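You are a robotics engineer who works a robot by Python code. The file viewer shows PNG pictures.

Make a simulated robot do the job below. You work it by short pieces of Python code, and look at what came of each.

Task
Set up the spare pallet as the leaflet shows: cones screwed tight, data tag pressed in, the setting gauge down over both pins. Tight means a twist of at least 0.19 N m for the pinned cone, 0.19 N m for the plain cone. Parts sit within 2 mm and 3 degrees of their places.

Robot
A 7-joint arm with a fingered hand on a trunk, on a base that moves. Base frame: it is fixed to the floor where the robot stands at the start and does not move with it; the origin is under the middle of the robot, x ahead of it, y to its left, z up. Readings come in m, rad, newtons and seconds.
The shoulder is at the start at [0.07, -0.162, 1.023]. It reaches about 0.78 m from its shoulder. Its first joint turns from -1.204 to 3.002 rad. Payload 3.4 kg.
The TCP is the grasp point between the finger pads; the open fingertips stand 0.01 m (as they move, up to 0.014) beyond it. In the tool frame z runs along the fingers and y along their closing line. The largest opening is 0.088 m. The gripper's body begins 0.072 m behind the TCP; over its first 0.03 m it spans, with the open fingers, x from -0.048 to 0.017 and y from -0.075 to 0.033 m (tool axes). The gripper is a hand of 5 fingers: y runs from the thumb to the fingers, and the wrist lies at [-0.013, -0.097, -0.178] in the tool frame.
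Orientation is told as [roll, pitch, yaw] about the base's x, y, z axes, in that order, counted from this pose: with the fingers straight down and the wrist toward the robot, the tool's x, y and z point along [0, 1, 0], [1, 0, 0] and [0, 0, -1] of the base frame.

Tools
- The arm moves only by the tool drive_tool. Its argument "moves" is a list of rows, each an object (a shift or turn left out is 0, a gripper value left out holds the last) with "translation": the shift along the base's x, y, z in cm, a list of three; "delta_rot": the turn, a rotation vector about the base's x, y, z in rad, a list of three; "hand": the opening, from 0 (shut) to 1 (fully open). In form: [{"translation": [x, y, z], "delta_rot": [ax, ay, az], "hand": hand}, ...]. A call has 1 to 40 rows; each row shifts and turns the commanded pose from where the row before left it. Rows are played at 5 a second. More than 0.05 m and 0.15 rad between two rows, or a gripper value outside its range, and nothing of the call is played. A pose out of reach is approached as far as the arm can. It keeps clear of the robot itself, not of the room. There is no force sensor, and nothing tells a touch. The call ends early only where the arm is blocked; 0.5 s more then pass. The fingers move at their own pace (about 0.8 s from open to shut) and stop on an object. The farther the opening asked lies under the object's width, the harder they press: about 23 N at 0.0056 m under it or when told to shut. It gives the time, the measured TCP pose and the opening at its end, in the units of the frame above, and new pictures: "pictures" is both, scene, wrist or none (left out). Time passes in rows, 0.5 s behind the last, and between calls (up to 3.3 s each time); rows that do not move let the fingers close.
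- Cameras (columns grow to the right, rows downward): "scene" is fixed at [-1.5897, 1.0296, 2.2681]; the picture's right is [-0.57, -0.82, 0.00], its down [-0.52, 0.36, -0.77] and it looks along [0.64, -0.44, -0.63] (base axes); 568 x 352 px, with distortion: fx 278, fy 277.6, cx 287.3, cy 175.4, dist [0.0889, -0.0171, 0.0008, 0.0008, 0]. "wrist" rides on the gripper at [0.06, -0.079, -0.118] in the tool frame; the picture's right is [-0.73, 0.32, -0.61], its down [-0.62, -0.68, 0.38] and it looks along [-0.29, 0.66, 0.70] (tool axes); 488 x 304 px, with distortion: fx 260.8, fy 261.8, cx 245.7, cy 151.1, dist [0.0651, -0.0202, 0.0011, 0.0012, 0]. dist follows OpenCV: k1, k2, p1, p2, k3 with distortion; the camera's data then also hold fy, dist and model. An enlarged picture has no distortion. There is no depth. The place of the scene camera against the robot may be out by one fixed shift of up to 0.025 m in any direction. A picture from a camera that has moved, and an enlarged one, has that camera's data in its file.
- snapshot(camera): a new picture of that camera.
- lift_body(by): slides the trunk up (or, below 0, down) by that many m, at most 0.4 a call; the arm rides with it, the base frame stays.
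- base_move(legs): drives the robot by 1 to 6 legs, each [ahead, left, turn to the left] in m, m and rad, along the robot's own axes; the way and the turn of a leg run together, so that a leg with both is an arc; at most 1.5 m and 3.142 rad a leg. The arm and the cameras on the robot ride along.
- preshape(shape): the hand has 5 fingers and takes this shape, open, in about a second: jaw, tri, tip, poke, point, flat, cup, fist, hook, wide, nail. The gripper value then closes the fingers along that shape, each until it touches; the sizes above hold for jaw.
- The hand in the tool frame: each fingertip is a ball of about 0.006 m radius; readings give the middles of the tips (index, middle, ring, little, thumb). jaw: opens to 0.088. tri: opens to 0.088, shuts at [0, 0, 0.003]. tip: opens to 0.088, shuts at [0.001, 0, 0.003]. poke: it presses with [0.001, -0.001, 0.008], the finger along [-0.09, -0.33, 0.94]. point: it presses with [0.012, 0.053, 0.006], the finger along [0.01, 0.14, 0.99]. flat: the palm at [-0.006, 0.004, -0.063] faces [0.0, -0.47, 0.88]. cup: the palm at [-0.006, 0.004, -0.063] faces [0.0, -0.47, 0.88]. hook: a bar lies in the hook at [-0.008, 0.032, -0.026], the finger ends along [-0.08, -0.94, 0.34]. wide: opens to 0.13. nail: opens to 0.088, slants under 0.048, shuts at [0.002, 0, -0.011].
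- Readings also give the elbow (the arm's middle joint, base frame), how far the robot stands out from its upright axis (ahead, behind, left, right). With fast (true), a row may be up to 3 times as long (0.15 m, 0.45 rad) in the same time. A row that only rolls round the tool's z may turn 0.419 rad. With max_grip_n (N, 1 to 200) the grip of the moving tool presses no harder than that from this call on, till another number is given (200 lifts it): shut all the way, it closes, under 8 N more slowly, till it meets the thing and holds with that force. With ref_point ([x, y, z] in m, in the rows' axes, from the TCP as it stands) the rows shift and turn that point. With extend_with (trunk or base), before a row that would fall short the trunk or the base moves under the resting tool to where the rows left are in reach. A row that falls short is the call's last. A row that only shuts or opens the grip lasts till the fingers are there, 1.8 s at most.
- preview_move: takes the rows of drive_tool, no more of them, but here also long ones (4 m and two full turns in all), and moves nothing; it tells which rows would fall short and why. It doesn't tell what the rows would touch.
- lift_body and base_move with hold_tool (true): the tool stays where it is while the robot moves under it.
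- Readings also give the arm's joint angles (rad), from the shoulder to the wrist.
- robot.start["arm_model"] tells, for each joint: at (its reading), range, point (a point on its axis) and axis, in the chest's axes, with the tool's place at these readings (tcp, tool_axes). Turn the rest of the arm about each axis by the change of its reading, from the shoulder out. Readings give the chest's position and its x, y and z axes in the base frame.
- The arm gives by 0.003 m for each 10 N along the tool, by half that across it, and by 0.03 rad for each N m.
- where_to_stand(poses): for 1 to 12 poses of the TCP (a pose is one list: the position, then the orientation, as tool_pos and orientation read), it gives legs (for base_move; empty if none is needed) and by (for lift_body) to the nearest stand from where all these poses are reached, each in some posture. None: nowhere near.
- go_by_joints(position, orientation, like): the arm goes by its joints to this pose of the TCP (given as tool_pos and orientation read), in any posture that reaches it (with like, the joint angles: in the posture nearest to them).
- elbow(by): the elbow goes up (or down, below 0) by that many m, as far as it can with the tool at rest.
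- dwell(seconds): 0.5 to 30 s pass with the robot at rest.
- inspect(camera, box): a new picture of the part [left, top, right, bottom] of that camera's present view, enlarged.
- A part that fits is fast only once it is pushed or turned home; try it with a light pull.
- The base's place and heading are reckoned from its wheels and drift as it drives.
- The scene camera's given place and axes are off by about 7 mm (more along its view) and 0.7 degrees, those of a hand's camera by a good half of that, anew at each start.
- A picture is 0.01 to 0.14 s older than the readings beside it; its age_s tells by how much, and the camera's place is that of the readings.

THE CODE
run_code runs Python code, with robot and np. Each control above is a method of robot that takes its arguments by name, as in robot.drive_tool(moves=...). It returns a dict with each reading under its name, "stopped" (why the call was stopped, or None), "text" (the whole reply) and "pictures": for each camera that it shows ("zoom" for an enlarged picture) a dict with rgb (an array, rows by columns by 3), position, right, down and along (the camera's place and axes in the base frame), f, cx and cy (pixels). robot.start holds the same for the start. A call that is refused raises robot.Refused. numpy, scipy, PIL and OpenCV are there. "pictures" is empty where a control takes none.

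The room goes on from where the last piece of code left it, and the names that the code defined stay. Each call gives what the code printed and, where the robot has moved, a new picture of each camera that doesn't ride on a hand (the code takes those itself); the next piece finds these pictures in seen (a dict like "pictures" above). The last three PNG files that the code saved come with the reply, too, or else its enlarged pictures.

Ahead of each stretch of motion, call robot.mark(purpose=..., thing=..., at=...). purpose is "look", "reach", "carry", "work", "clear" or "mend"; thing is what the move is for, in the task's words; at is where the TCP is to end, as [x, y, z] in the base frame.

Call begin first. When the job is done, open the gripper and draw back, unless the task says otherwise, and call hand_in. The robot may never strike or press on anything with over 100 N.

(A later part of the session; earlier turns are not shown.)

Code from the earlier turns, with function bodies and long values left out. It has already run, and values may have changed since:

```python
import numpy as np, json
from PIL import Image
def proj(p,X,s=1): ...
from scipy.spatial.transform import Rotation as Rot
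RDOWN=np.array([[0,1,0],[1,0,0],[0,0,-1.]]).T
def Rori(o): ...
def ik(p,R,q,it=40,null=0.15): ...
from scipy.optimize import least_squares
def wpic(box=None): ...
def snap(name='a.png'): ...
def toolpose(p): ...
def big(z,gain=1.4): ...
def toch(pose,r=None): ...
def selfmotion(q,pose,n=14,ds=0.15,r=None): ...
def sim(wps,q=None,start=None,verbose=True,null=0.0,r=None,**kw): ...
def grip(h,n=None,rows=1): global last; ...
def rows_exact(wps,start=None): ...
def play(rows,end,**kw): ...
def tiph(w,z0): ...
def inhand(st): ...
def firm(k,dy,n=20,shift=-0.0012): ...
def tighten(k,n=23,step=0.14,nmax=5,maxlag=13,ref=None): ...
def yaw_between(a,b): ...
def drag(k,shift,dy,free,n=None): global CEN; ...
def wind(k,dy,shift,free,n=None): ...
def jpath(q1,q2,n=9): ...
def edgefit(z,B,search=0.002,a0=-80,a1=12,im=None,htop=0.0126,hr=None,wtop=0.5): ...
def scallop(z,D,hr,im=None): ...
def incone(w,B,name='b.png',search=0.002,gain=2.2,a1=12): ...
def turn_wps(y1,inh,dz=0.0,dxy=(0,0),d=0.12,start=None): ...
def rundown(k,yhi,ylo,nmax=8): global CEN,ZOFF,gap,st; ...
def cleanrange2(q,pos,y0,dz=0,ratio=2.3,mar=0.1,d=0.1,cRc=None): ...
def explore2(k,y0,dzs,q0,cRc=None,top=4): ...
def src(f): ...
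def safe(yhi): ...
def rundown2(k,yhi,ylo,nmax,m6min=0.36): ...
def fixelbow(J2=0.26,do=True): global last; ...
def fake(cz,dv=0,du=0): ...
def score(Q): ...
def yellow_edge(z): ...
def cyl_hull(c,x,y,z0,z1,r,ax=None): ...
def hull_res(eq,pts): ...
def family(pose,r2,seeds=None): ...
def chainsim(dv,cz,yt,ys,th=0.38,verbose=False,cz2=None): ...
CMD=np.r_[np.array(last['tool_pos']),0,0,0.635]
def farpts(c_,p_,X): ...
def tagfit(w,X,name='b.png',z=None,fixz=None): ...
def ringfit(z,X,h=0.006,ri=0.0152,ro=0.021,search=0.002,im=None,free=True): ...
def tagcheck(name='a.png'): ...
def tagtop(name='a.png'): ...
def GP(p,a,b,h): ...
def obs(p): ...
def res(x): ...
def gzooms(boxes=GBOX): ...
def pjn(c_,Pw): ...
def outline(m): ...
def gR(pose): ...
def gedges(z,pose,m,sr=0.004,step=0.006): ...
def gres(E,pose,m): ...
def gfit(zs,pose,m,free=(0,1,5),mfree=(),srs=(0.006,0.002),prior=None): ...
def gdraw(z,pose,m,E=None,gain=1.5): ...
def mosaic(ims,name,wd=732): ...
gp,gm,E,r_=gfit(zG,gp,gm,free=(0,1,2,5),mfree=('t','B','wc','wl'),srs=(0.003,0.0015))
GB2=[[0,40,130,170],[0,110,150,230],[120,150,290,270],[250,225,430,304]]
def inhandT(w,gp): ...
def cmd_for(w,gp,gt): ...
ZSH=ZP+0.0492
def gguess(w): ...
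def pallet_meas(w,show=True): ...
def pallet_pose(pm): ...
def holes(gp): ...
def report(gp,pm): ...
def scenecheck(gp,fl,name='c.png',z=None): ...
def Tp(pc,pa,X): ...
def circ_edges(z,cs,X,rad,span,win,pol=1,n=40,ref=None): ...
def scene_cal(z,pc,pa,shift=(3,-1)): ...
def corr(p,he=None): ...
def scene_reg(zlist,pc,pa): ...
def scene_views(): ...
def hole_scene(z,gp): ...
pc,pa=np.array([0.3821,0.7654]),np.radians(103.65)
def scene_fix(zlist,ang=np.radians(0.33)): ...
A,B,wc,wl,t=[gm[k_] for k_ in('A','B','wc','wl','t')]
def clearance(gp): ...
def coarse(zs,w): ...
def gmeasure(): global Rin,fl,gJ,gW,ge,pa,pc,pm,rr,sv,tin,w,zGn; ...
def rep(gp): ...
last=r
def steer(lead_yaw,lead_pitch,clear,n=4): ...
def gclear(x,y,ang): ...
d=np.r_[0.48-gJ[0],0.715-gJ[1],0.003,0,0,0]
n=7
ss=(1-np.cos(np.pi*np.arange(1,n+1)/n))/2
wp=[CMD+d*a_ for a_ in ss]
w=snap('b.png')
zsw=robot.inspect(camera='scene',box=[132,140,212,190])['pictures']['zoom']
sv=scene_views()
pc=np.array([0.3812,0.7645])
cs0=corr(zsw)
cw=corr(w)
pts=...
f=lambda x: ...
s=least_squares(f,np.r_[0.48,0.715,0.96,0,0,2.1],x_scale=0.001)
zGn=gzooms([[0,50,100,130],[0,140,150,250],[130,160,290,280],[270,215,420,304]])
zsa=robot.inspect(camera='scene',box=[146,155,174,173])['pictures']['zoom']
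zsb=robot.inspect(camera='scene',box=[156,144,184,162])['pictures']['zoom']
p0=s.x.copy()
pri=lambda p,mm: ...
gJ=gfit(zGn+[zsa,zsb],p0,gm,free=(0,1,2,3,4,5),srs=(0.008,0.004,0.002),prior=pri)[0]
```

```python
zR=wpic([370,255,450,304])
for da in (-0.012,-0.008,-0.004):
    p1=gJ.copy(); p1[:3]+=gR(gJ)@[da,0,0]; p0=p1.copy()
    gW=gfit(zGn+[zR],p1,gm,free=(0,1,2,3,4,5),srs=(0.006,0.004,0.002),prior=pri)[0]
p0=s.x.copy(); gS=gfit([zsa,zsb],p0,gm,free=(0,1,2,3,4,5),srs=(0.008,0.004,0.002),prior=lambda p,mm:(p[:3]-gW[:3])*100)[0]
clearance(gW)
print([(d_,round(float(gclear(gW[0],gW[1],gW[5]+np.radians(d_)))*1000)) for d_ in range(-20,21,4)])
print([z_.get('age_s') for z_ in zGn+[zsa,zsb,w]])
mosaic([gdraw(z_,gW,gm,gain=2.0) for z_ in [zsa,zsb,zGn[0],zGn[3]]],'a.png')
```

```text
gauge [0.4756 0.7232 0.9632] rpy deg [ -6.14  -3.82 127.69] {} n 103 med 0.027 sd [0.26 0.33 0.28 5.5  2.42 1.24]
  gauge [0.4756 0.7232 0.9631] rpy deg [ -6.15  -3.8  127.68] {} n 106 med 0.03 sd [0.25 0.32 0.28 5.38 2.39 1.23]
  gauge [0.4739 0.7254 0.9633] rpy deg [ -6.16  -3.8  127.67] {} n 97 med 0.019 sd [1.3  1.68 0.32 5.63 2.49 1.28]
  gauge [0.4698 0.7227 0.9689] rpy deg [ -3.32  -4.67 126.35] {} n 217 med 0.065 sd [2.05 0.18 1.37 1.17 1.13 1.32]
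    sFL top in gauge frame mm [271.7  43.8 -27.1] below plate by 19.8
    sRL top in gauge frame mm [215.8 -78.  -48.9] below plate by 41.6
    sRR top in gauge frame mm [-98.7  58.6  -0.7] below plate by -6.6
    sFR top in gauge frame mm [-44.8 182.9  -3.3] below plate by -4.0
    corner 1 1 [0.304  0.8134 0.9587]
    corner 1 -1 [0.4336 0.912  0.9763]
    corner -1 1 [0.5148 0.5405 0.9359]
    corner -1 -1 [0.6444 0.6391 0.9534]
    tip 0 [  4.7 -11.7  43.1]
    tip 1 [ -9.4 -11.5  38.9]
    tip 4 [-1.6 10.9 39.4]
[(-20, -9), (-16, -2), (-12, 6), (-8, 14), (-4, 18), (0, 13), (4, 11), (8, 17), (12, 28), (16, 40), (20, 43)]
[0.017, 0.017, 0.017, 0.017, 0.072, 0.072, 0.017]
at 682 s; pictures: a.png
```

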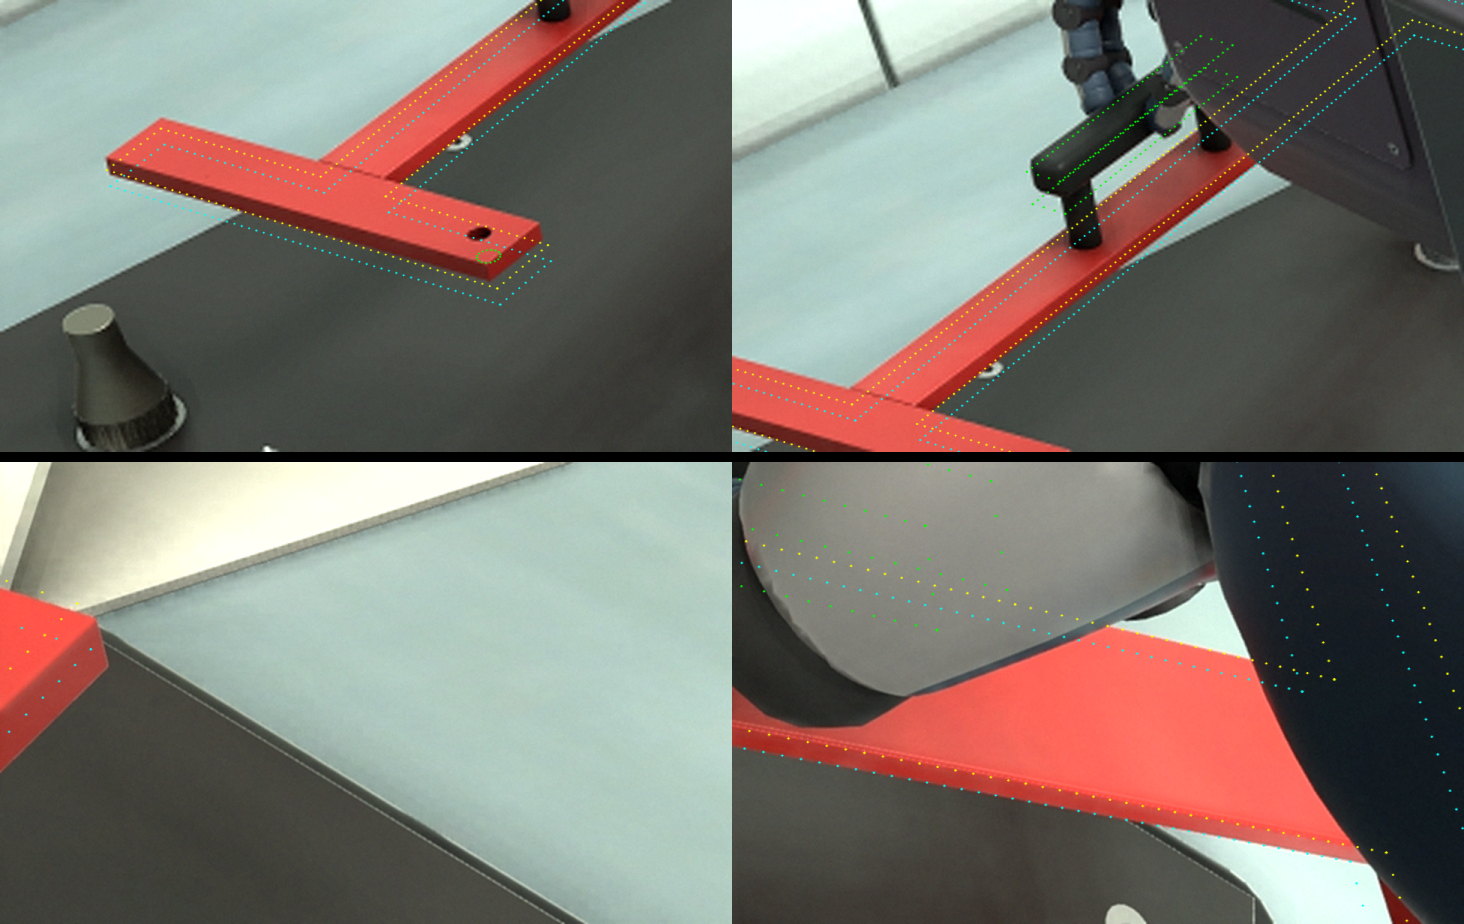

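```python
print([(d_,round(float(gclear(0.484,0.717,np.radians(127.7+d_)))*1000)) for d_ in range(-20,21,4)])
n=10; ss=(1-np.cos(np.pi*np.arange(1,n+1)/n))/2; sx=(1-np.cos(np.pi*np.clip(np.arange(1,n+1)/5,0,1)))/2
wp=[CMD+np.r_[0.0084*b_,-0.0062*b_,-0.0665*a_,0,0,0] for a_,b_ in zip(ss,sx)]
r=play(rows_exact(wp),wp[-1]); print(last['fingertips'])
w=snap('b.png'); zsw=robot.inspect(camera='scene',box=[132,140,212,190])['pictures']['zoom']; Image.fromarray(big(zsw,2.0)).save('a.png')
```

```text
[(-20, -2), (-16, 5), (-12, 12), (-8, 18), (-4, 25), (0, 26), (4, 22), (8, 24), (12, 32), (16, 42), (20, 49)]
STOPPED time_s: 684.7
tool_pos: [0.4891, 0.7153, 0.9667]
orientation: [0.345, -0.151, 0.387]
finger_gap: 0.0081
shape: tri
fingertips: [[0.0065, 0.011, 0.0038], [-0.0087, 0.0058, 0.0018], [-0.0213, -0.0029, -0.0543], [-0.0308, -0.0039, -0.0591], [0.0069, -0.0115, 0.0025]]
joint angles: [0.682, 0.85, -1.271, 1.696, 0.255, -0.569, 1.382]
elbow: [0.2992, 0.3846, 1.2126]
joints allow a turn about the tool's z of: [3.142, -2.269]
trunk travel left (down, up): [-0.867, 0.073]
robot x, y, heading: [-0.0424, 0.6615, 0.365]
stands out: [0.554, 0.261, 0.261, 0.45]
chest position: [-0.038, 0.6577, 1.3786]
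chest axes: [[0.935, 0.3547, -0.0018], [-0.3547, 0.935, 0.0019], [0.0024, -0.0012, 1.0]]
stopped in row 10: the arm was blocked; the commanded pose is now the measured one
t 684.7 pos [0.4891, 0.7153, 0.9667] ori [0.345, -0.151, 0.387] err mm/mrad [  5.7  -0.1  27.8 -29.8 -13.4  29.3] gap 0.0081 q [0.682, 0.85, -1.271, 1.696, 0.255, -0.569, 1.382] chest z 1.3786
[[0.0065, 0.011, 0.0038], [-0.0087, 0.0058, 0.0018], [-0.0213, -0.0029, -0.0543], [-0.0308, -0.0039, -0.0591], [0.0069, -0.0115, 0.0025]]
at 685 s; pictures: scene, b.png, a.png
```

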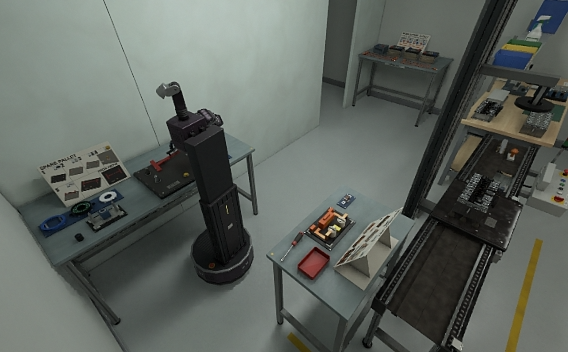

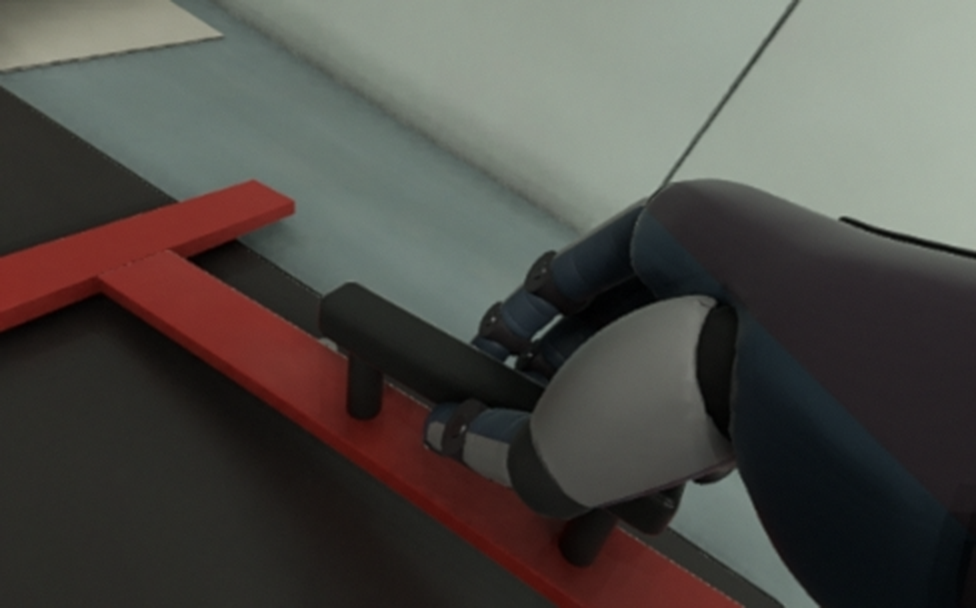

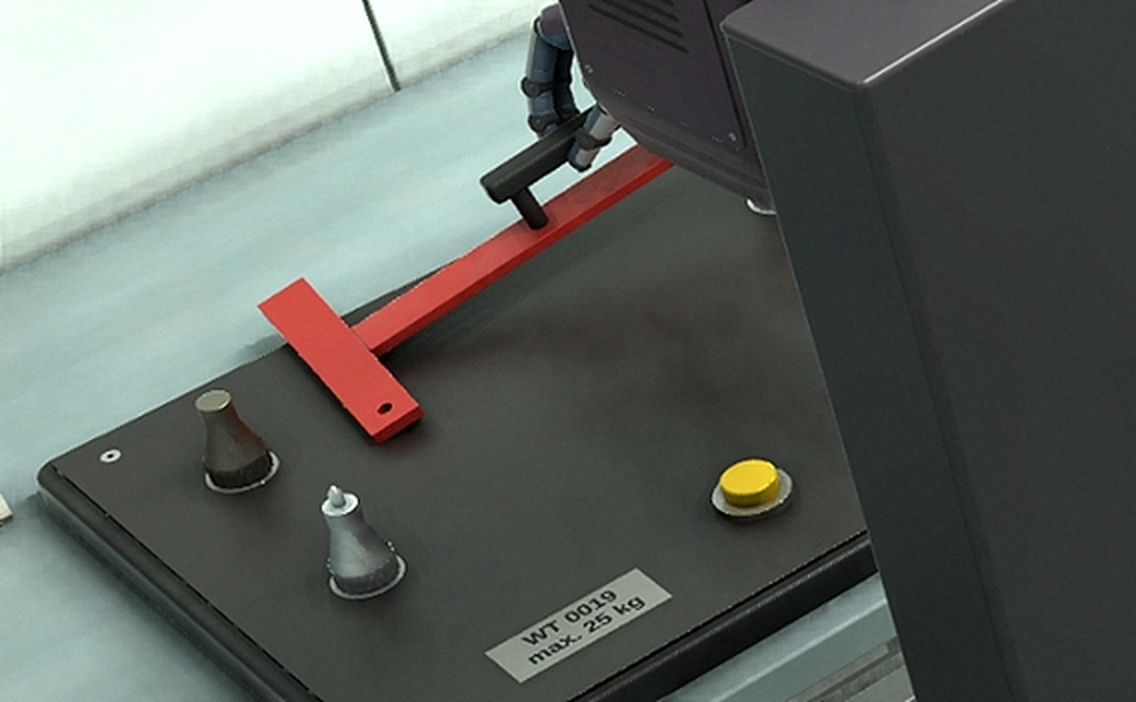

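```python
CMD=np.r_[last['tool_pos'],last['orientation']]
sv=scene_views(); zsa=robot.inspect(camera='scene',box=[146,157,174,175])['pictures']['zoom']; zsb=robot.inspect(camera='scene',box=[156,146,184,164])['pictures']['zoom']; scene_reg(sv+[zsw,zsa,zsb],pc,pa); cs0=corr(zsw); cw=corr(w)
pts=[(cs0,(258,305),(A+wc,-B,0)),(cs0,(302,278),(A-wc,-B,0)),(cs0,(417,403),(A-wc,B,0)),(cs0,(373,433),(A+wc,B,0)),(cs0,(385,408),(A,gm['hb'],0)),(cs0,(537,222),(0.0406,0,0)),(cw,(364,405),(0.0406,0,0)),(cw,(579,550),(-0.0406,0,0)),(cw,(294,200),(A-wc,-B,0)),(cw,(253,179),(A+wc,-B,0)),(cw,(168,250),(A-wc,-wl,0)),(cw,(100,276),(A-wc,wl,0))]
f=lambda x:np.concatenate([(proj(c_,x[:3]+gR(x)@np.array(g_),2)-uv)/c_['f']*np.linalg.norm(x[:3]-c_['position'])*500 for c_,uv,g_ in pts])
s=least_squares(f,np.r_[0.48,0.715,0.92,0,0,1.75],x_scale=0.001); print(s.x[:3],np.degrees(s.x[3:]),np.abs(s.fun).max())
zGn=gzooms([[0,80,160,180],[30,110,190,230],[130,160,290,280],[250,225,420,304]]); p0=s.x.copy()
gW=gfit(zGn,s.x,gm,free=(0,1,2,3,4,5),srs=(0.005,0.003,0.002),prior=pri)[0]
gJ=gfit(zGn+[zsa,zsb],gW,gm,free=(0,1,2,3,4,5),srs=(0.004,0.002),prior=pri)[0]; clearance(gJ)
mosaic([gdraw(z_,gJ,gm,gain=2.0) for z_ in [zsa,zsb,zGn[0],zGn[2]]],'a.png')
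zh=wpic([150,120,360,290]); Image.fromarray(big(zh,2.2)).save('c.png')
```

```text
scene reg deg 0.32 resid [[-0.2, -0.2], [-0.0, 0.0], [0.8, 0.3], [-0.5, -0.1]]
[0.4884 0.7098 0.9368] [ 0.3604 12.3135 97.1178] 1.2602947953246988
  gauge [0.4885 0.7084 0.9357] rpy deg [ 0.71 11.57 97.38] {} n 181 med 0.051 sd [0.14 0.23 0.22 1.08 1.35 0.96]
  gauge [0.4873 0.71   0.9373] rpy deg [-0.15 12.71 96.79] {} n 370 med 0.086 sd [0.06 0.03 0.05 0.68 0.43 0.43]
    sFL top in gauge frame mm [222.1 186.5  63.4] below plate by -70.7
    sRL top in gauge frame mm [240.3  52.2  54.5] below plate by -61.8
    sRR top in gauge frame mm [-97.5  11.2  -9.2] below plate by 1.9
    sFR top in gauge frame mm [-110.6  145.2  -24.4] below plate by 17.1
    corner 1 1 [0.3862 0.8661 0.8919]
    corner 1 -1 [0.5489 0.8855 0.8924]
    corner -1 1 [0.4261 0.5313 0.9679]
    corner -1 -1 [0.5888 0.5508 0.9684]
    tip 0 [  8.2 -11.5  31.9]
    tip 1 [ -6.2 -10.9  24.6]
    tip 4 [ 2.8 10.2 28.7]
at 685 s; pictures: a.png, c.png
```

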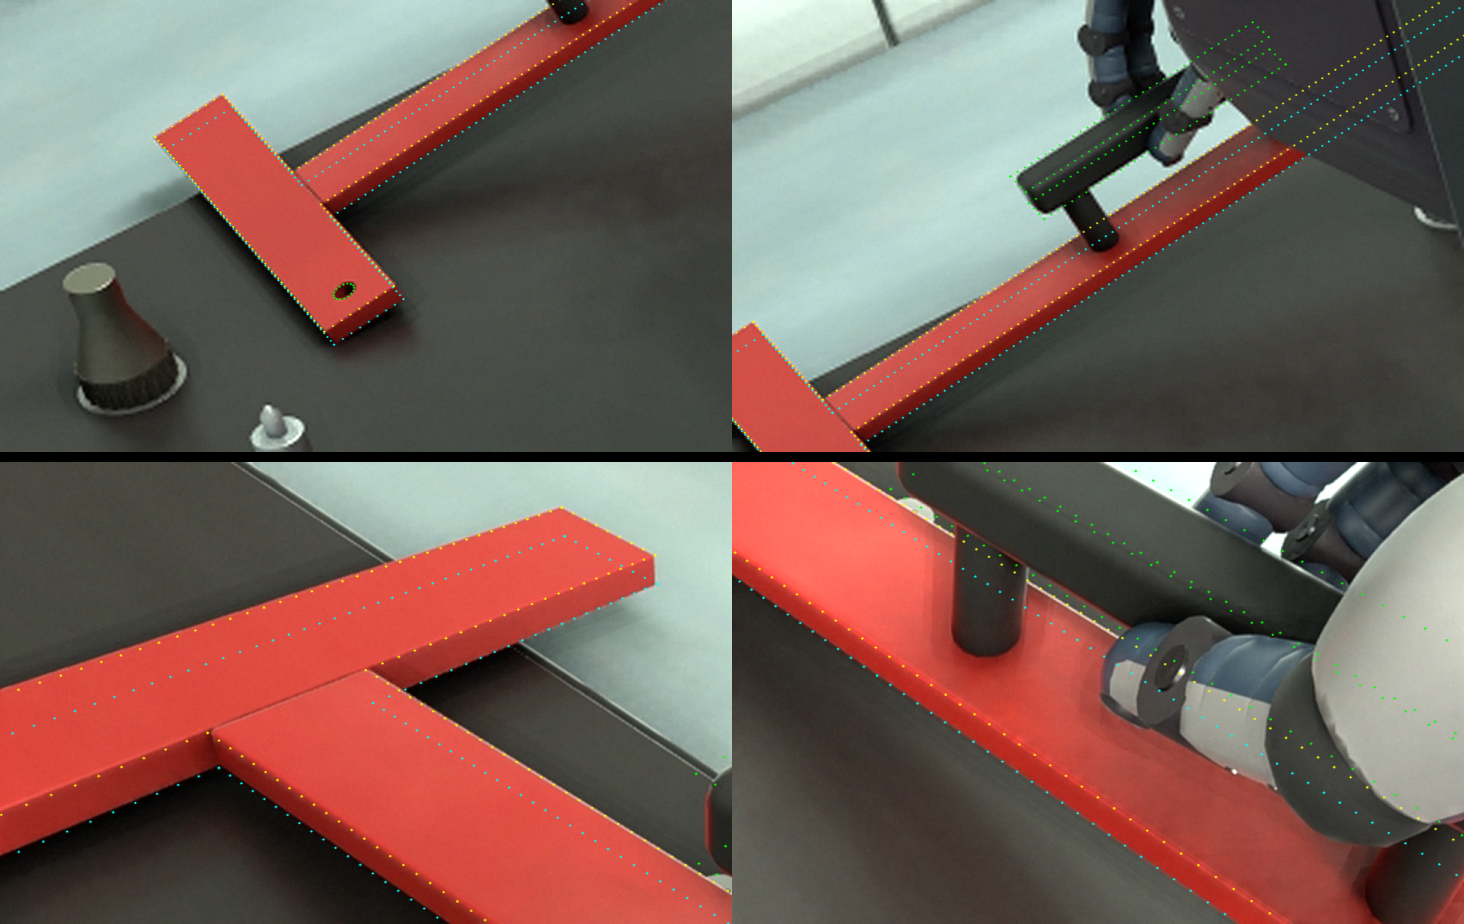

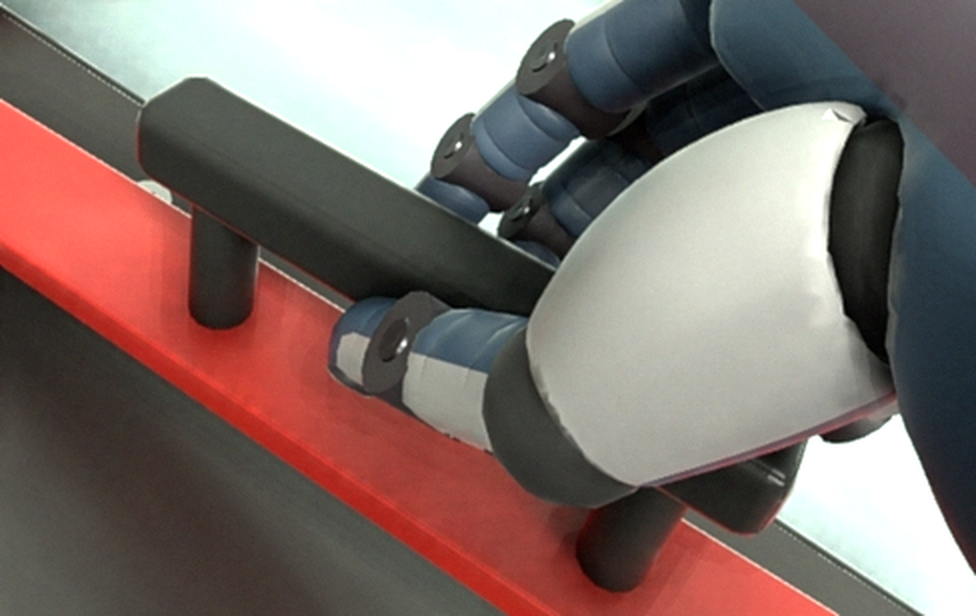

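```python
q=np.array(last['joint angles'])
def tool_for(gp,lam,h=0.033,a=0.0):
    Rg=gR(gp); Rt=Rg@Rori([lam,0,-np.pi/2]); tcp=gp[:3]+Rg@np.array([a,0,h])-Rt@np.array([0,-0.0005,0.003])
    return np.r_[tcp,Rot.from_matrix(Rt@RDOWN.T).as_euler('xyz')]
gest=0.5*(gJ+gW)
for cz in (1.38,1.44):
  for lam in (0,0.1,0.2):
    r2=fake(cz); print('cz',cz,'lam',lam)
    p1=tool_for(gest,lam); p2=tool_for(np.r_[gest[:2],0.972,0,0,gest[5]],lam); p3=tool_for(np.r_[pc,0.968,0,0,pa],lam); p4=tool_for(np.r_[pc,ZSH+gm['t'],0,0,pa],lam)
    qq,_=ik(*toch(CMD,r2),q,20,null=0)
    Q=sim([p1,p2,p3,p4],q=qq,r=r2,smooth=False)
    for s_ in selfmotion(Q[-1],p3,n=4,ds=0.3,r=r2): print('        ',np.round(s_,2))
```

```text
cz 1.38 lam 0
rows 11 end [ 1.3   0.47 -2.1   1.99  0.39 -1.36  2.06] margin [1.63 0.87 0.46 0.47 2.43 0.02 0.94] maxstep [0.22 0.14 0.34 0.1  0.08 0.22 0.26] min|J6| 0.56 err 0.0 elbow [0.3806 0.5192 1.2875]
         [ 1.35  0.48 -2.08  2.05  0.44 -1.39  2.05]
         [ 1.48  0.4  -2.26  2.05  0.49 -1.32  2.21]
         [ 1.6   0.29 -2.42  2.05  0.52 -1.23  2.37]
cz 1.38 lam 0.1
rows 10 end [ 1.03  0.61 -1.78  2.01  0.26 -1.35  1.85] margin [1.83 1.01 0.79 0.44 2.5  0.02 1.15] maxstep [0.3  0.1  0.44 0.1  0.06 0.23 0.33] min|J6| 0.56 err 0.0 elbow [0.3522 0.4684 1.2359]
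         [ 1.08  0.63 -1.77  2.08  0.31 -1.39  1.84]
         [ 1.24  0.59 -1.96  2.08  0.35 -1.34  1.99]
         [ 1.39  0.52 -2.15  2.08  0.38 -1.29  2.15]
         [ 1.52  0.43 -2.32  2.08  0.4  -1.22  2.32]
         [ 1.63  0.31 -2.48  2.08  0.41 -1.15  2.5 ]
cz 1.38 lam 0.2
rows 9 end [ 0.65  0.66 -1.32  2.03  0.16 -1.3   1.56] margin [1.81 1.06 1.24 0.42 2.49 0.05 1.44] maxstep [0.04 0.1  0.06 0.1  0.07 0.24 0.05] min|J6| 0.56 err 0.0 elbow [0.2972 0.4333 1.1762]
         [ 0.53  0.63 -1.11  2.09  0.17 -1.39  1.4 ]
         [ 0.69  0.67 -1.3   2.09  0.2  -1.36  1.55]
         [ 0.85  0.69 -1.5   2.09  0.23 -1.33  1.7 ]
         [ 1.01  0.69 -1.7   2.09  0.26 -1.3   1.84]
         [ 1.17  0.66 -1.9   2.09  0.28 -1.26  1.99]
         [ 1.32  0.61 -2.09  2.09  0.29 -1.21  2.15]
cz 1.44 lam 0
rows 11 end [ 0.84  0.52 -1.69  1.8   0.15 -1.34  1.73] margin [1.74 0.91 0.87 0.64 2.62 0.02 1.27] maxstep [0.23 0.1  0.38 0.12 0.06 0.22 0.29] min|J6| 0.42 err 0.0 elbow [0.3251 0.4854 1.2491]
         [ 0.9   0.54 -1.71  1.88  0.2  -1.39  1.74]
         [ 1.05  0.51 -1.9   1.88  0.26 -1.36  1.89]
         [ 1.19  0.45 -2.09  1.88  0.32 -1.31  2.05]
         [ 1.32  0.37 -2.27  1.88  0.37 -1.26  2.21]
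         [ 1.43  0.26 -2.44  1.88  0.41 -1.19  2.39]
cz 1.44 lam 0.1
rows 10 end [ 0.56  0.56 -1.32  1.82  0.04 -1.26  1.51] margin [1.71 0.96 1.24 0.62 2.61 0.1  1.49] maxstep [0.04 0.1  0.05 0.11 0.07 0.22 0.04] min|J6| 0.42 err 0.0 elbow [0.2769 0.4552 1.2085]
         [ 0.09  0.24 -0.58  1.9  -0.13 -1.3   0.81]
         [ 0.19  0.36 -0.75  1.9  -0.08 -1.32  0.99]
         [ 0.3   0.46 -0.93  1.9  -0.02 -1.33  1.17]
         [ 0.44  0.53 -1.11  1.9   0.03 -1.33  1.33]
         [ 0.59  0.58 -1.31  1.9   0.08 -1.32  1.49]
         [ 0.74  0.6  -1.51  1.9   0.12 -1.31  1.64]
         [ 0.89  0.59 -1.71  1.9   0.17 -1.29  1.8 ]
         [ 1.04  0.56 -1.9   1.9   0.21 -1.26  1.95]
         [ 1.19  0.51 -2.1   1.9   0.24 -1.22  2.11]
cz 1.44 lam 0.2
rows 9 end [ 0.53  0.6  -1.29  1.84  0.04 -1.14  1.55] margin [1.68 0.99 1.27 0.6  2.6  0.21 1.46] maxstep [0.04 0.1  0.05 0.11 0.08 0.24 0.04] min|J6| 0.42 err 0.0 elbow [0.2716 0.4399 1.2097]
         [ 0.06  0.27 -0.55  1.91 -0.05 -1.22  0.83]
         [ 0.16  0.4  -0.72  1.91 -0.01 -1.22  1.02]
         [ 0.27  0.5  -0.89  1.91  0.02 -1.22  1.2 ]
         [ 0.41  0.57 -1.08  1.91  0.05 -1.21  1.37]
         [ 0.55  0.62 -1.28  1.91  0.08 -1.2   1.53]
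         [ 0.71  0.65 -1.48  1.91  0.1  -1.19  1.69]
         [ 0.86  0.65 -1.68  1.91  0.13 -1.17  1.84]
         [ 1.01  0.62 -1.88  1.91  0.15 -1.15  2.  ]
         [ 1.16  0.57 -2.08  1.91  0.16 -1.13  2.16]
at 685 s; pictures: none, as the robot has not moved
```

```python
robot.mark(purpose='mend',thing='setting gauge',at=[float(x) for x in tool_for(gest,0.17)[:3]])
grip(0.45)
w=snap('b.png'); zGn=gzooms([[0,80,160,180],[30,110,190,230],[130,160,290,280],[250,225,420,304]]); p0=gest.copy()
gW=gfit(zGn,gest,gm,free=(0,1,2,3,4,5),srs=(0.006,0.003,0.002),prior=pri)[0]; clearance(gW)
```

```text
t 686.2 gap 0.0395 pos [0.4871, 0.7158, 0.971] [0.34, -0.163, 0.379] tips [[0.0069, 0.0264, 0.0045], [-0.0069, 0.0264, 0.0032], [-0.0001, -0.0274, 0.0017]] None
  gauge [0.4884 0.7083 0.9372] rpy deg [ 3.87 11.04 97.53] {} n 181 med 0.053 sd [0.15 0.23 0.22 1.04 1.39 1.03]
    sFL top in gauge frame mm [227.9 187.9  44.8] below plate by -52.1
    sRL top in gauge frame mm [244.2  53.1  44.5] below plate by -51.8
    sRR top in gauge frame mm [-95.8  12.8  -6.7] below plate by -0.6
    sFR top in gauge frame mm [-107.6  145.7  -30.6] below plate by 23.3
    corner 1 1 [0.3847 0.8653 0.9023]
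    corner 1 -1 [0.547  0.8847 0.8915]
    corner -1 1 [0.4291 0.5291 0.9685]
    corner -1 -1 [0.5914 0.5484 0.9577]
    tip 0 [ 13.5 -20.4  41.3]
    tip 1 [  1.5 -24.6  35.8]
    tip 4 [-4.8 28.4 25.8]
at 686 s; pictures: scene, b.png
```

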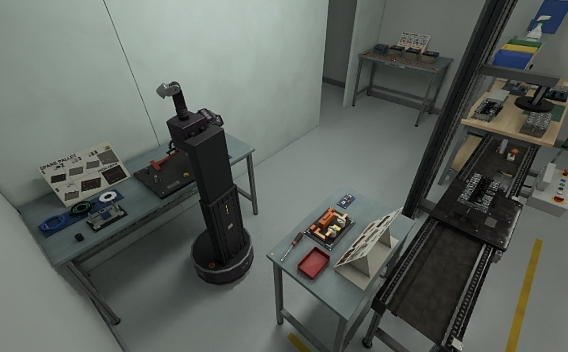

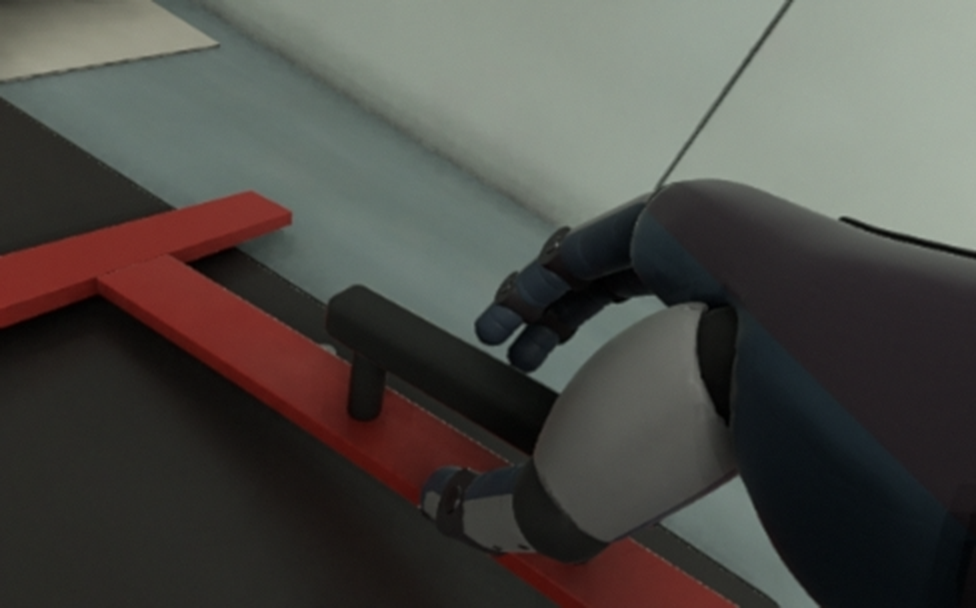

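```python
CMD=np.r_[w['tcp'],toolpose(w)[3:]] if False else CMD
print('cmd',CMD,'tool',toolpose(w))
g_=gest.copy(); g_[3]=np.radians(0.5); g_[0]-=0.001
LAM=0.28; pt=tool_for(g_,LAM,h=0.0335); print('target',pt)
# the commanded pose was reset at the stop: take the present free pose as the reference
CMD=toolpose(w).copy()
Rr=Rot.from_matrix(np.array([Rori(CMD[3:]),Rori(pt[3:])]))
from scipy.spatial.transform import Slerp
sl=Slerp([0,1],Rr); tp_=np.array([0,-0.0005,0.003]); c0=CMD[:3]+Rori(CMD[3:])@tp_; c1=pt[:3]+Rori(pt[3:])@tp_; wp=[]
for a_ in (0.15,0.45,0.75,0.93,1.0):
    R_=sl(a_).as_matrix(); wp.append(np.r_[c0+(c1-c0)*a_-R_@tp_,Rot.from_matrix(R_@RDOWN.T).as_euler('xyz')])
Q=sim(wp,smooth=False); rows=rows_exact(wp); print([round(float(np.linalg.norm(r_['delta_rot'])),3) for r_ in rows],c1-c0)
```

```text
cmd [ 0.4891  0.7153  0.9667  0.345  -0.151   0.387 ] tool [ 0.487   0.7149  0.9712  0.3414 -0.1633  0.3781]
target [0.4869 0.7161 0.9722 0.0681 0.0085 0.1219]
rows 3 end [ 0.78  0.68 -1.29  1.72  0.33 -1.2   1.42] margin [1.82 1.09 1.28 0.77 2.54 0.21 1.58] maxstep [0.04 0.07 0.01 0.03 0.03 0.23 0.01] min|J6| 0.58 err 0.0 elbow [0.3186 0.4347 1.2039]
[0.064, 0.127, 0.127, 0.076, 0.03] [-0.0003  0.0004  0.0009]
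at 686 s; pictures: none, as the robot has not moved
```

```python
rows[2]['hand']=0.3
r=play(rows,wp[-1],max_grip_n=200); print(last['fingertips'])
w=snap('b.png'); GB4=[[0,20,150,140],[0,100,160,230],[130,160,290,280],[250,225,420,304]]; zGn=gzooms(GB4); p0=gW.copy()
gW2=gfit(zGn,gW,gm,free=(0,1,2,3,4,5),srs=(0.01,0.006,0.003,0.002),prior=pri)[0]; clearance(gW2)
mosaic([gdraw(z_,gW2,gm,gain=2.0) for z_ in zGn],'a.png')
```

```text
t 687.6 pos [0.4869, 0.718, 0.963] ori [0.077, 0.02, 0.125] err mm/mrad [ 0.   1.9 -9.2  8.9 11.5  3.1] gap 0.0225 q [0.768, 0.677, -1.281, 1.7, 0.323, -1.178, 1.421] chest z 1.3803
[[0.0069, 0.0191, 0.0035], [-0.0072, 0.0192, 0.0028], [-0.021, -0.0058, -0.0468], [-0.0309, -0.0069, -0.052], [-0.0006, -0.0198, 0.0034]]
  gauge [0.489  0.7105 0.9363] rpy deg [ 0.26 12.08 97.19] {} n 121 med 0.047 sd [0.11 0.2  0.25 2.78 1.67 0.85]
    sFL top in gauge frame mm [223.5 187.1  60.8] below plate by -68.1
    sRL top in gauge frame mm [240.8  52.6  52.5] below plate by -59.8
    sRR top in gauge frame mm [-98.1  13.6  -7.2] below plate by -0.1
    sFR top in gauge frame mm [-110.4  147.6  -23.1] below plate by 15.7
    corner 1 1 [0.3868 0.8665 0.8933]
    corner 1 -1 [0.5493 0.8868 0.8926]
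    corner -1 1 [0.429  0.5312 0.9656]
    corner -1 -1 [0.5916 0.5515 0.9649]
    tip 0 [  8.3 -18.1  26.4]
    tip 1 [ -5.4 -18.2  23.1]
    tip 4 [ 1.  20.8 24.9]
at 688 s; pictures: scene, b.png, a.png
```

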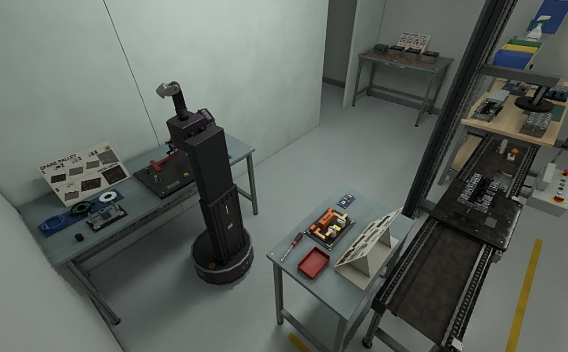

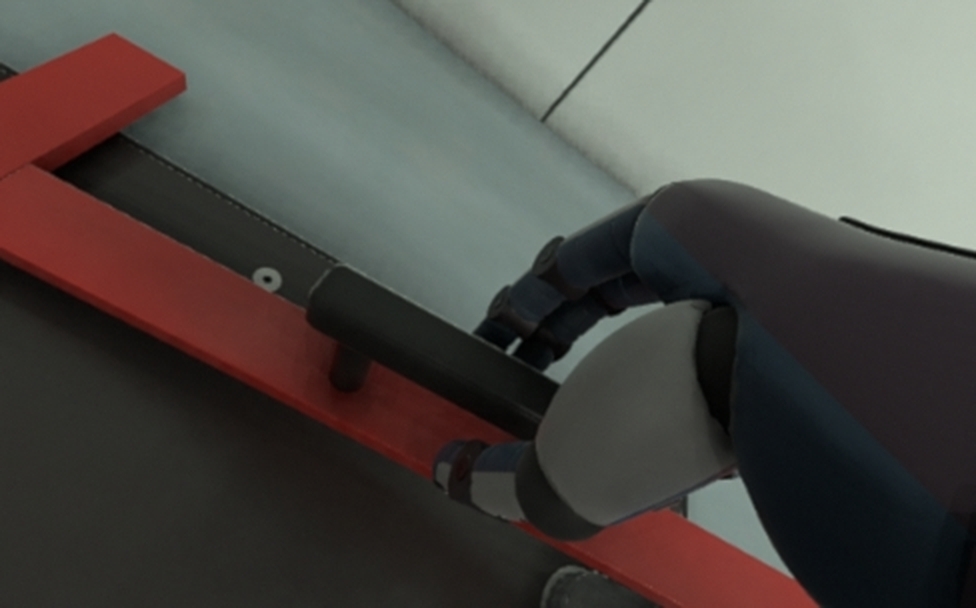

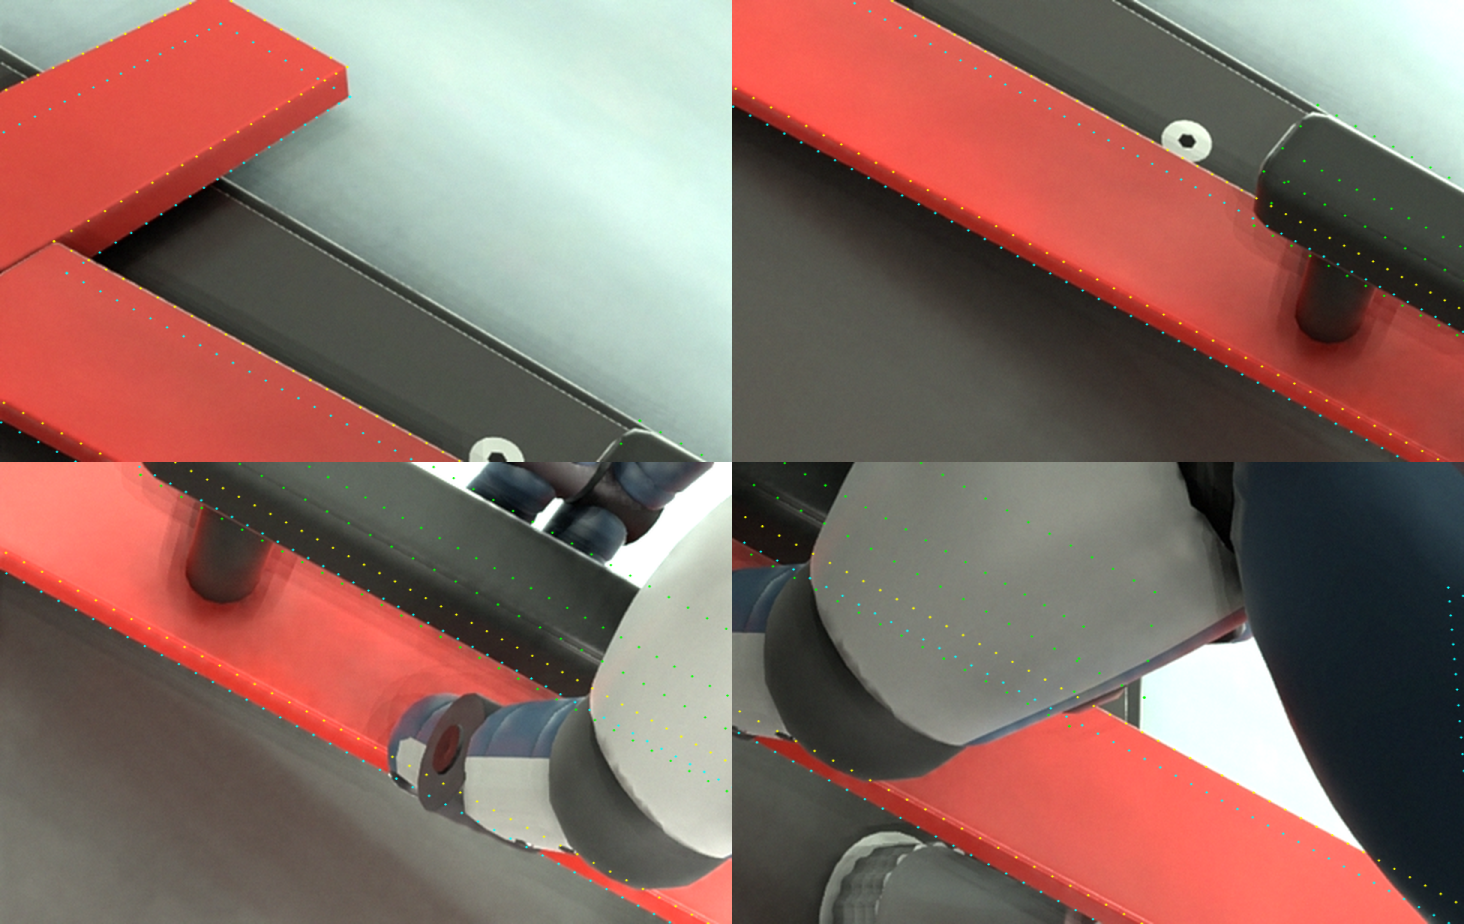

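```python
CMD=toolpose(w).copy(); print(CMD)
pt=tool_for(gW2,LAM,h=0.0325); pt[:3]+=gR(gW2)@[0,0.001,0]; print(pt-CMD)
r=play(rows_exact([CMD+(pt-CMD)*0.6,pt]),pt)
w=snap(None); zGn=gzooms(GB2); p0=gW2.copy()
gW2=gfit(zGn,gW2,gm,free=(0,1,2,3,4,5),srs=(0.005,0.003,0.002),prior=pri)[0]; clearance(gW2)
```

```text
[0.4874 0.7169 0.9636 0.0776 0.0192 0.1231]
[ 0.0005  0.0002  0.0074 -0.0084 -0.0148  0.0014]
t 688.7 pos [0.489, 0.7177, 0.9714] ori [0.076, 0.005, 0.124] err mm/mrad [ 1.1  0.7  0.4  6.8  0.6 -0.5] gap 0.0249 q [0.775, 0.682, -1.274, 1.723, 0.316, -1.196, 1.422] chest z 1.3803
  gauge [0.4884 0.7105 0.9358] rpy deg [-0.17 12.08 97.18] {} n 129 med 0.034 sd [0.11 0.25 0.24 4.05 1.97 0.99]
    sFL top in gauge frame mm [223.4 186.   62.6] below plate by -69.9
    sRL top in gauge frame mm [240.7  51.6  53.3] below plate by -60.7
    sRR top in gauge frame mm [-98.2  13.   -6.7] below plate by -0.6
    sFR top in gauge frame mm [-110.5  147.1  -21.5] below plate by 14.2
    corner 1 1 [0.3862 0.8663 0.8923]
    corner 1 -1 [0.5487 0.8869 0.8928]
    corner -1 1 [0.4284 0.531  0.9646]
    corner -1 -1 [0.591  0.5516 0.9651]
    tip 0 [  6.6 -20.   35.3]
    tip 1 [ -7.8 -20.3  29.8]
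    tip 4 [-0.4 18.5 32.7]
at 689 s; pictures: scene, 920_zoom.png, 921_zoom.png, 922_zoom.png
```

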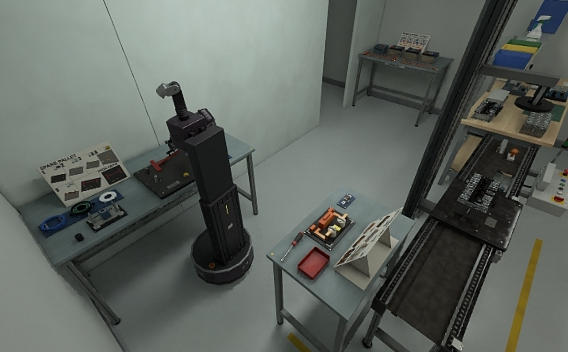

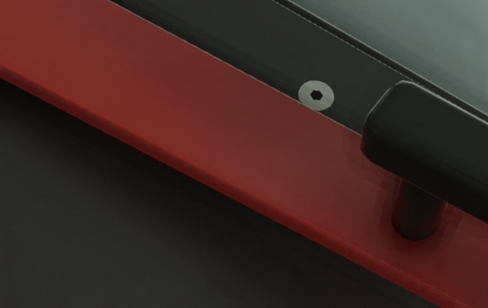

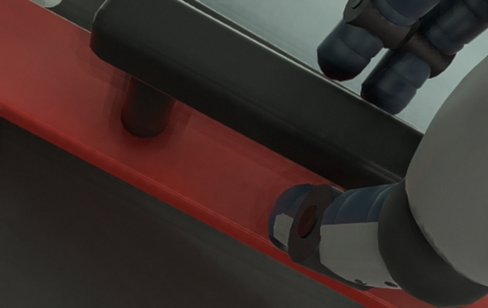

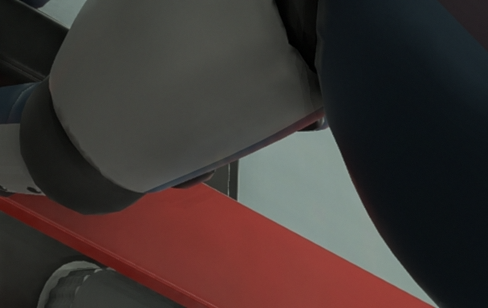

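```python
t2=CMD.copy(); t2[:3]+=gR(gW2)@[0.0005,0.0016,0]
rows=rows_exact([t2]); r=play(rows+[{'hand':0.125},{'hand':0.125}],t2); print(last['fingertips'])
w=snap('b.png'); zGn=gzooms(GB2); p0=gW2.copy()
gW3=gfit(zGn,gW2,gm,free=(0,1,2,3,4,5),srs=(0.005,0.003,0.002),prior=pri)[0]; clearance(gW3)
```

```text
t 690.2 pos [0.4872, 0.7178, 0.9716] ori [0.076, 0.005, 0.124] err mm/mrad [ 1.   0.5  0.7  6.8  0.6 -0.5] gap 0.0116 q [0.771, 0.684, -1.274, 1.73, 0.312, -1.201, 1.426] chest z 1.3803
[[0.0074, 0.013, 0.0036], [-0.0065, 0.0124, 0.003], [-0.0203, -0.0058, -0.0509], [-0.0302, -0.0074, -0.0559], [-0.0004, -0.0113, 0.0019]]
  gauge [0.4884 0.7106 0.9359] rpy deg [-0.09 12.   97.18] {} n 139 med 0.041 sd [0.11 0.25 0.24 3.96 1.85 0.94]
    sFL top in gauge frame mm [223.3 186.2  62. ] below plate by -69.3
    sRL top in gauge frame mm [240.6  51.7  52.9] below plate by -60.2
    sRR top in gauge frame mm [-98.3  13.   -6.7] below plate by -0.6
    sFR top in gauge frame mm [-110.7  147.1  -21.7] below plate by 14.3
    corner 1 1 [0.3862 0.8666 0.8927]
    corner 1 -1 [0.5487 0.8871 0.8929]
    corner -1 1 [0.4284 0.5312 0.9645]
    corner -1 -1 [0.591  0.5517 0.9648]
    tip 0 [  7.7 -12.   34.7]
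    tip 1 [ -5.8 -11.3  31.4]
    tip 4 [-0.2 12.3 34.3]
at 690 s; pictures: scene, b.png
```

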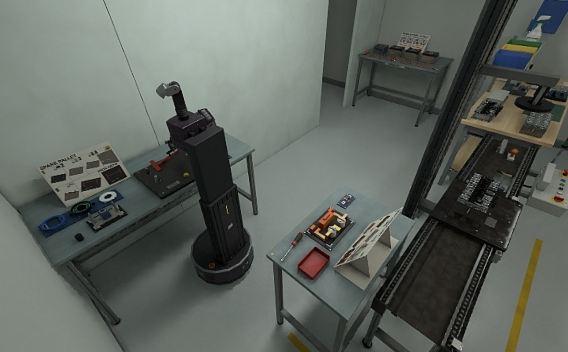

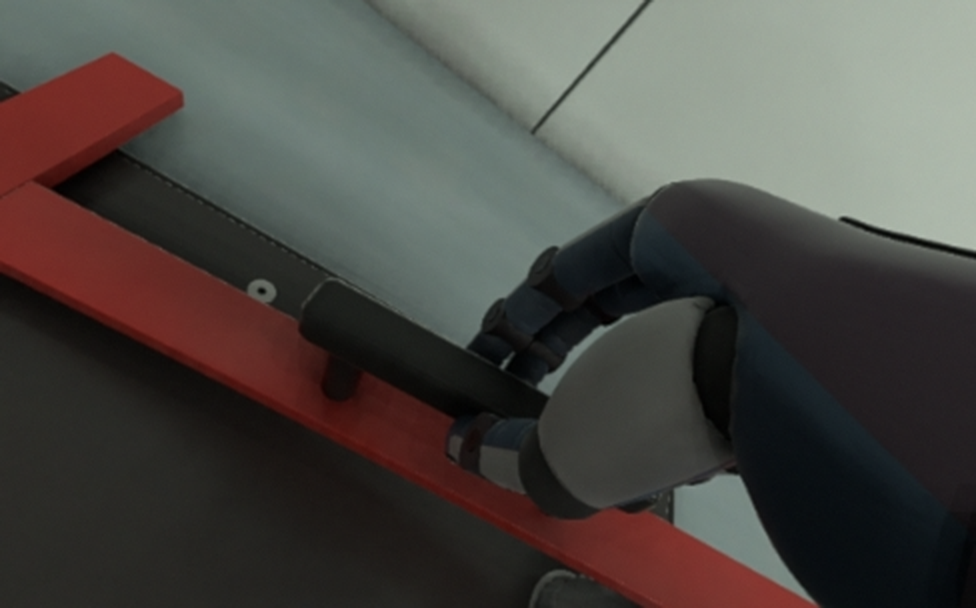

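```python
tin,Rin=inhandT(w,gW3)
wp=[CMD+[0,0,d_,0,0,0] for d_ in (0.001,0.003,0.005,0.006)]
r=play(rows_exact(wp),wp[-1]); print(last['fingertips'])
def wmeasure(name='b.png',boxes=None):
    global w,zGn,gW,tin,Rin,p0
    w=snap(name); zGn=gzooms(boxes or GB2); p0=gguess(w)
    gW=gfit(zGn,p0,gm,free=(0,1,2,3,4,5),srs=(0.01,0.005,0.003,0.002),prior=pri)[0]
    t2,R2=inhandT(w,gW); print('  in-hand change mm',np.round((t2-tin)*1000,1),'deg about tool axes',np.round(np.degrees(Rot.from_matrix(R2@Rin.T).as_rotvec()),2),'| tips',[np.round(gR(gW).T@(w['tcp']+w['Rt']@np.array(last['fingertips'][i])-gW[:3])*1000,1).tolist() for i in(0,1,4)]); tin,Rin=t2,R2
wmeasure(); clearance(gW)
```

```text
t 691.6 pos [0.4882, 0.7159, 0.976] ori [0.076, 0.007, 0.124] err mm/mrad [ 2.  -1.4 -0.9  6.8  2.6 -0.5] gap 0.0115 q [0.791, 0.691, -1.293, 1.74, 0.325, -1.204, 1.436] chest z 1.3808
[[0.0074, 0.013, 0.0036], [-0.0065, 0.0124, 0.003], [-0.0215, -0.004, -0.0549], [-0.0315, -0.005, -0.0599], [-0.0002, -0.0113, 0.0016]]
  gauge [0.4889 0.7114 0.9389] rpy deg [ 1.08 10.41 97.36] {} n 122 med 0.038 sd [0.11 0.28 0.25 4.11 2.18 1.1 ]
  in-hand change mm [ 1.2 -0.9  1.7] deg about tool axes [1.08 1.6  0.09] | tips [[7.0, -12.2, 36.0], [-6.6, -11.6, 33.1], [-0.8, 12.1, 35.7]]
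    sFL top in gauge frame mm [225.4 187.1  48.9] below plate by -56.2
    sRL top in gauge frame mm [242.   52.4  42. ] below plate by -49.3
    sRR top in gauge frame mm [-98.6  13.8  -7.3] below plate by -0.0
    sFR top in gauge frame mm [-110.9  147.6  -24.6] below plate by 17.3
    corner 1 1 [0.3859 0.8684 0.902 ]
    corner 1 -1 [0.5484 0.8888 0.8989]
    corner -1 1 [0.4294 0.5313 0.9644]
    corner -1 -1 [0.592  0.5517 0.9614]
    tip 0 [  7.  -12.2  36. ]
    tip 1 [ -6.6 -11.6  33.1]
    tip 4 [-0.8 12.1 35.7]
at 692 s; pictures: scene, b.png
```

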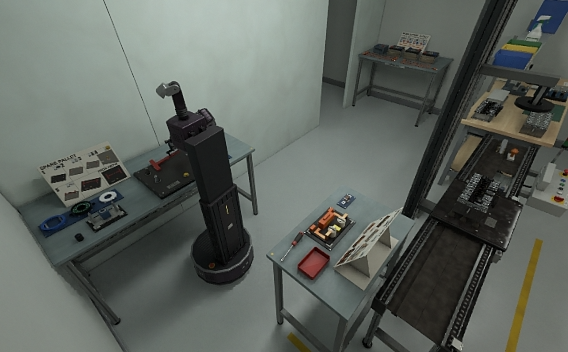

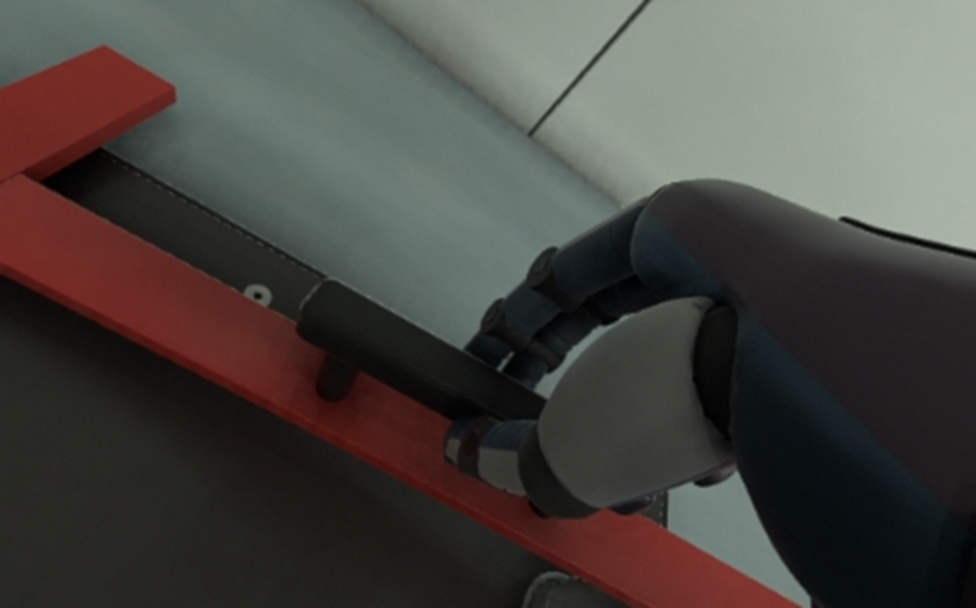

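```python
r=robot.dwell(seconds=0.8); last=r; print(r['time_s'],r['finger_gap'],r['tool_pos'],r['fingertips'])
wmeasure()
```

```text
692.4 0.0118 [0.4865, 0.7163, 0.976] [[0.0074, 0.013, 0.0036], [-0.0065, 0.0124, 0.003], [-0.021, -0.0047, -0.054], [-0.0314, -0.0048, -0.0583], [0.0011, -0.0124, 0.0031]]
  gauge [0.4877 0.711  0.9366] rpy deg [ 0.49 11.92 97.81] {} n 133 med 0.038 sd [0.11 0.24 0.25 4.35 1.93 0.97]
  in-hand change mm [-0.6  0.3  3.2] deg about tool axes [-0.54 -1.55 -0.58] | tips [[5.6, -12.3, 39.3], [-7.9, -11.6, 35.9], [-0.3, 13.1, 38.0]]
at 692 s; pictures: scene, b.png
```

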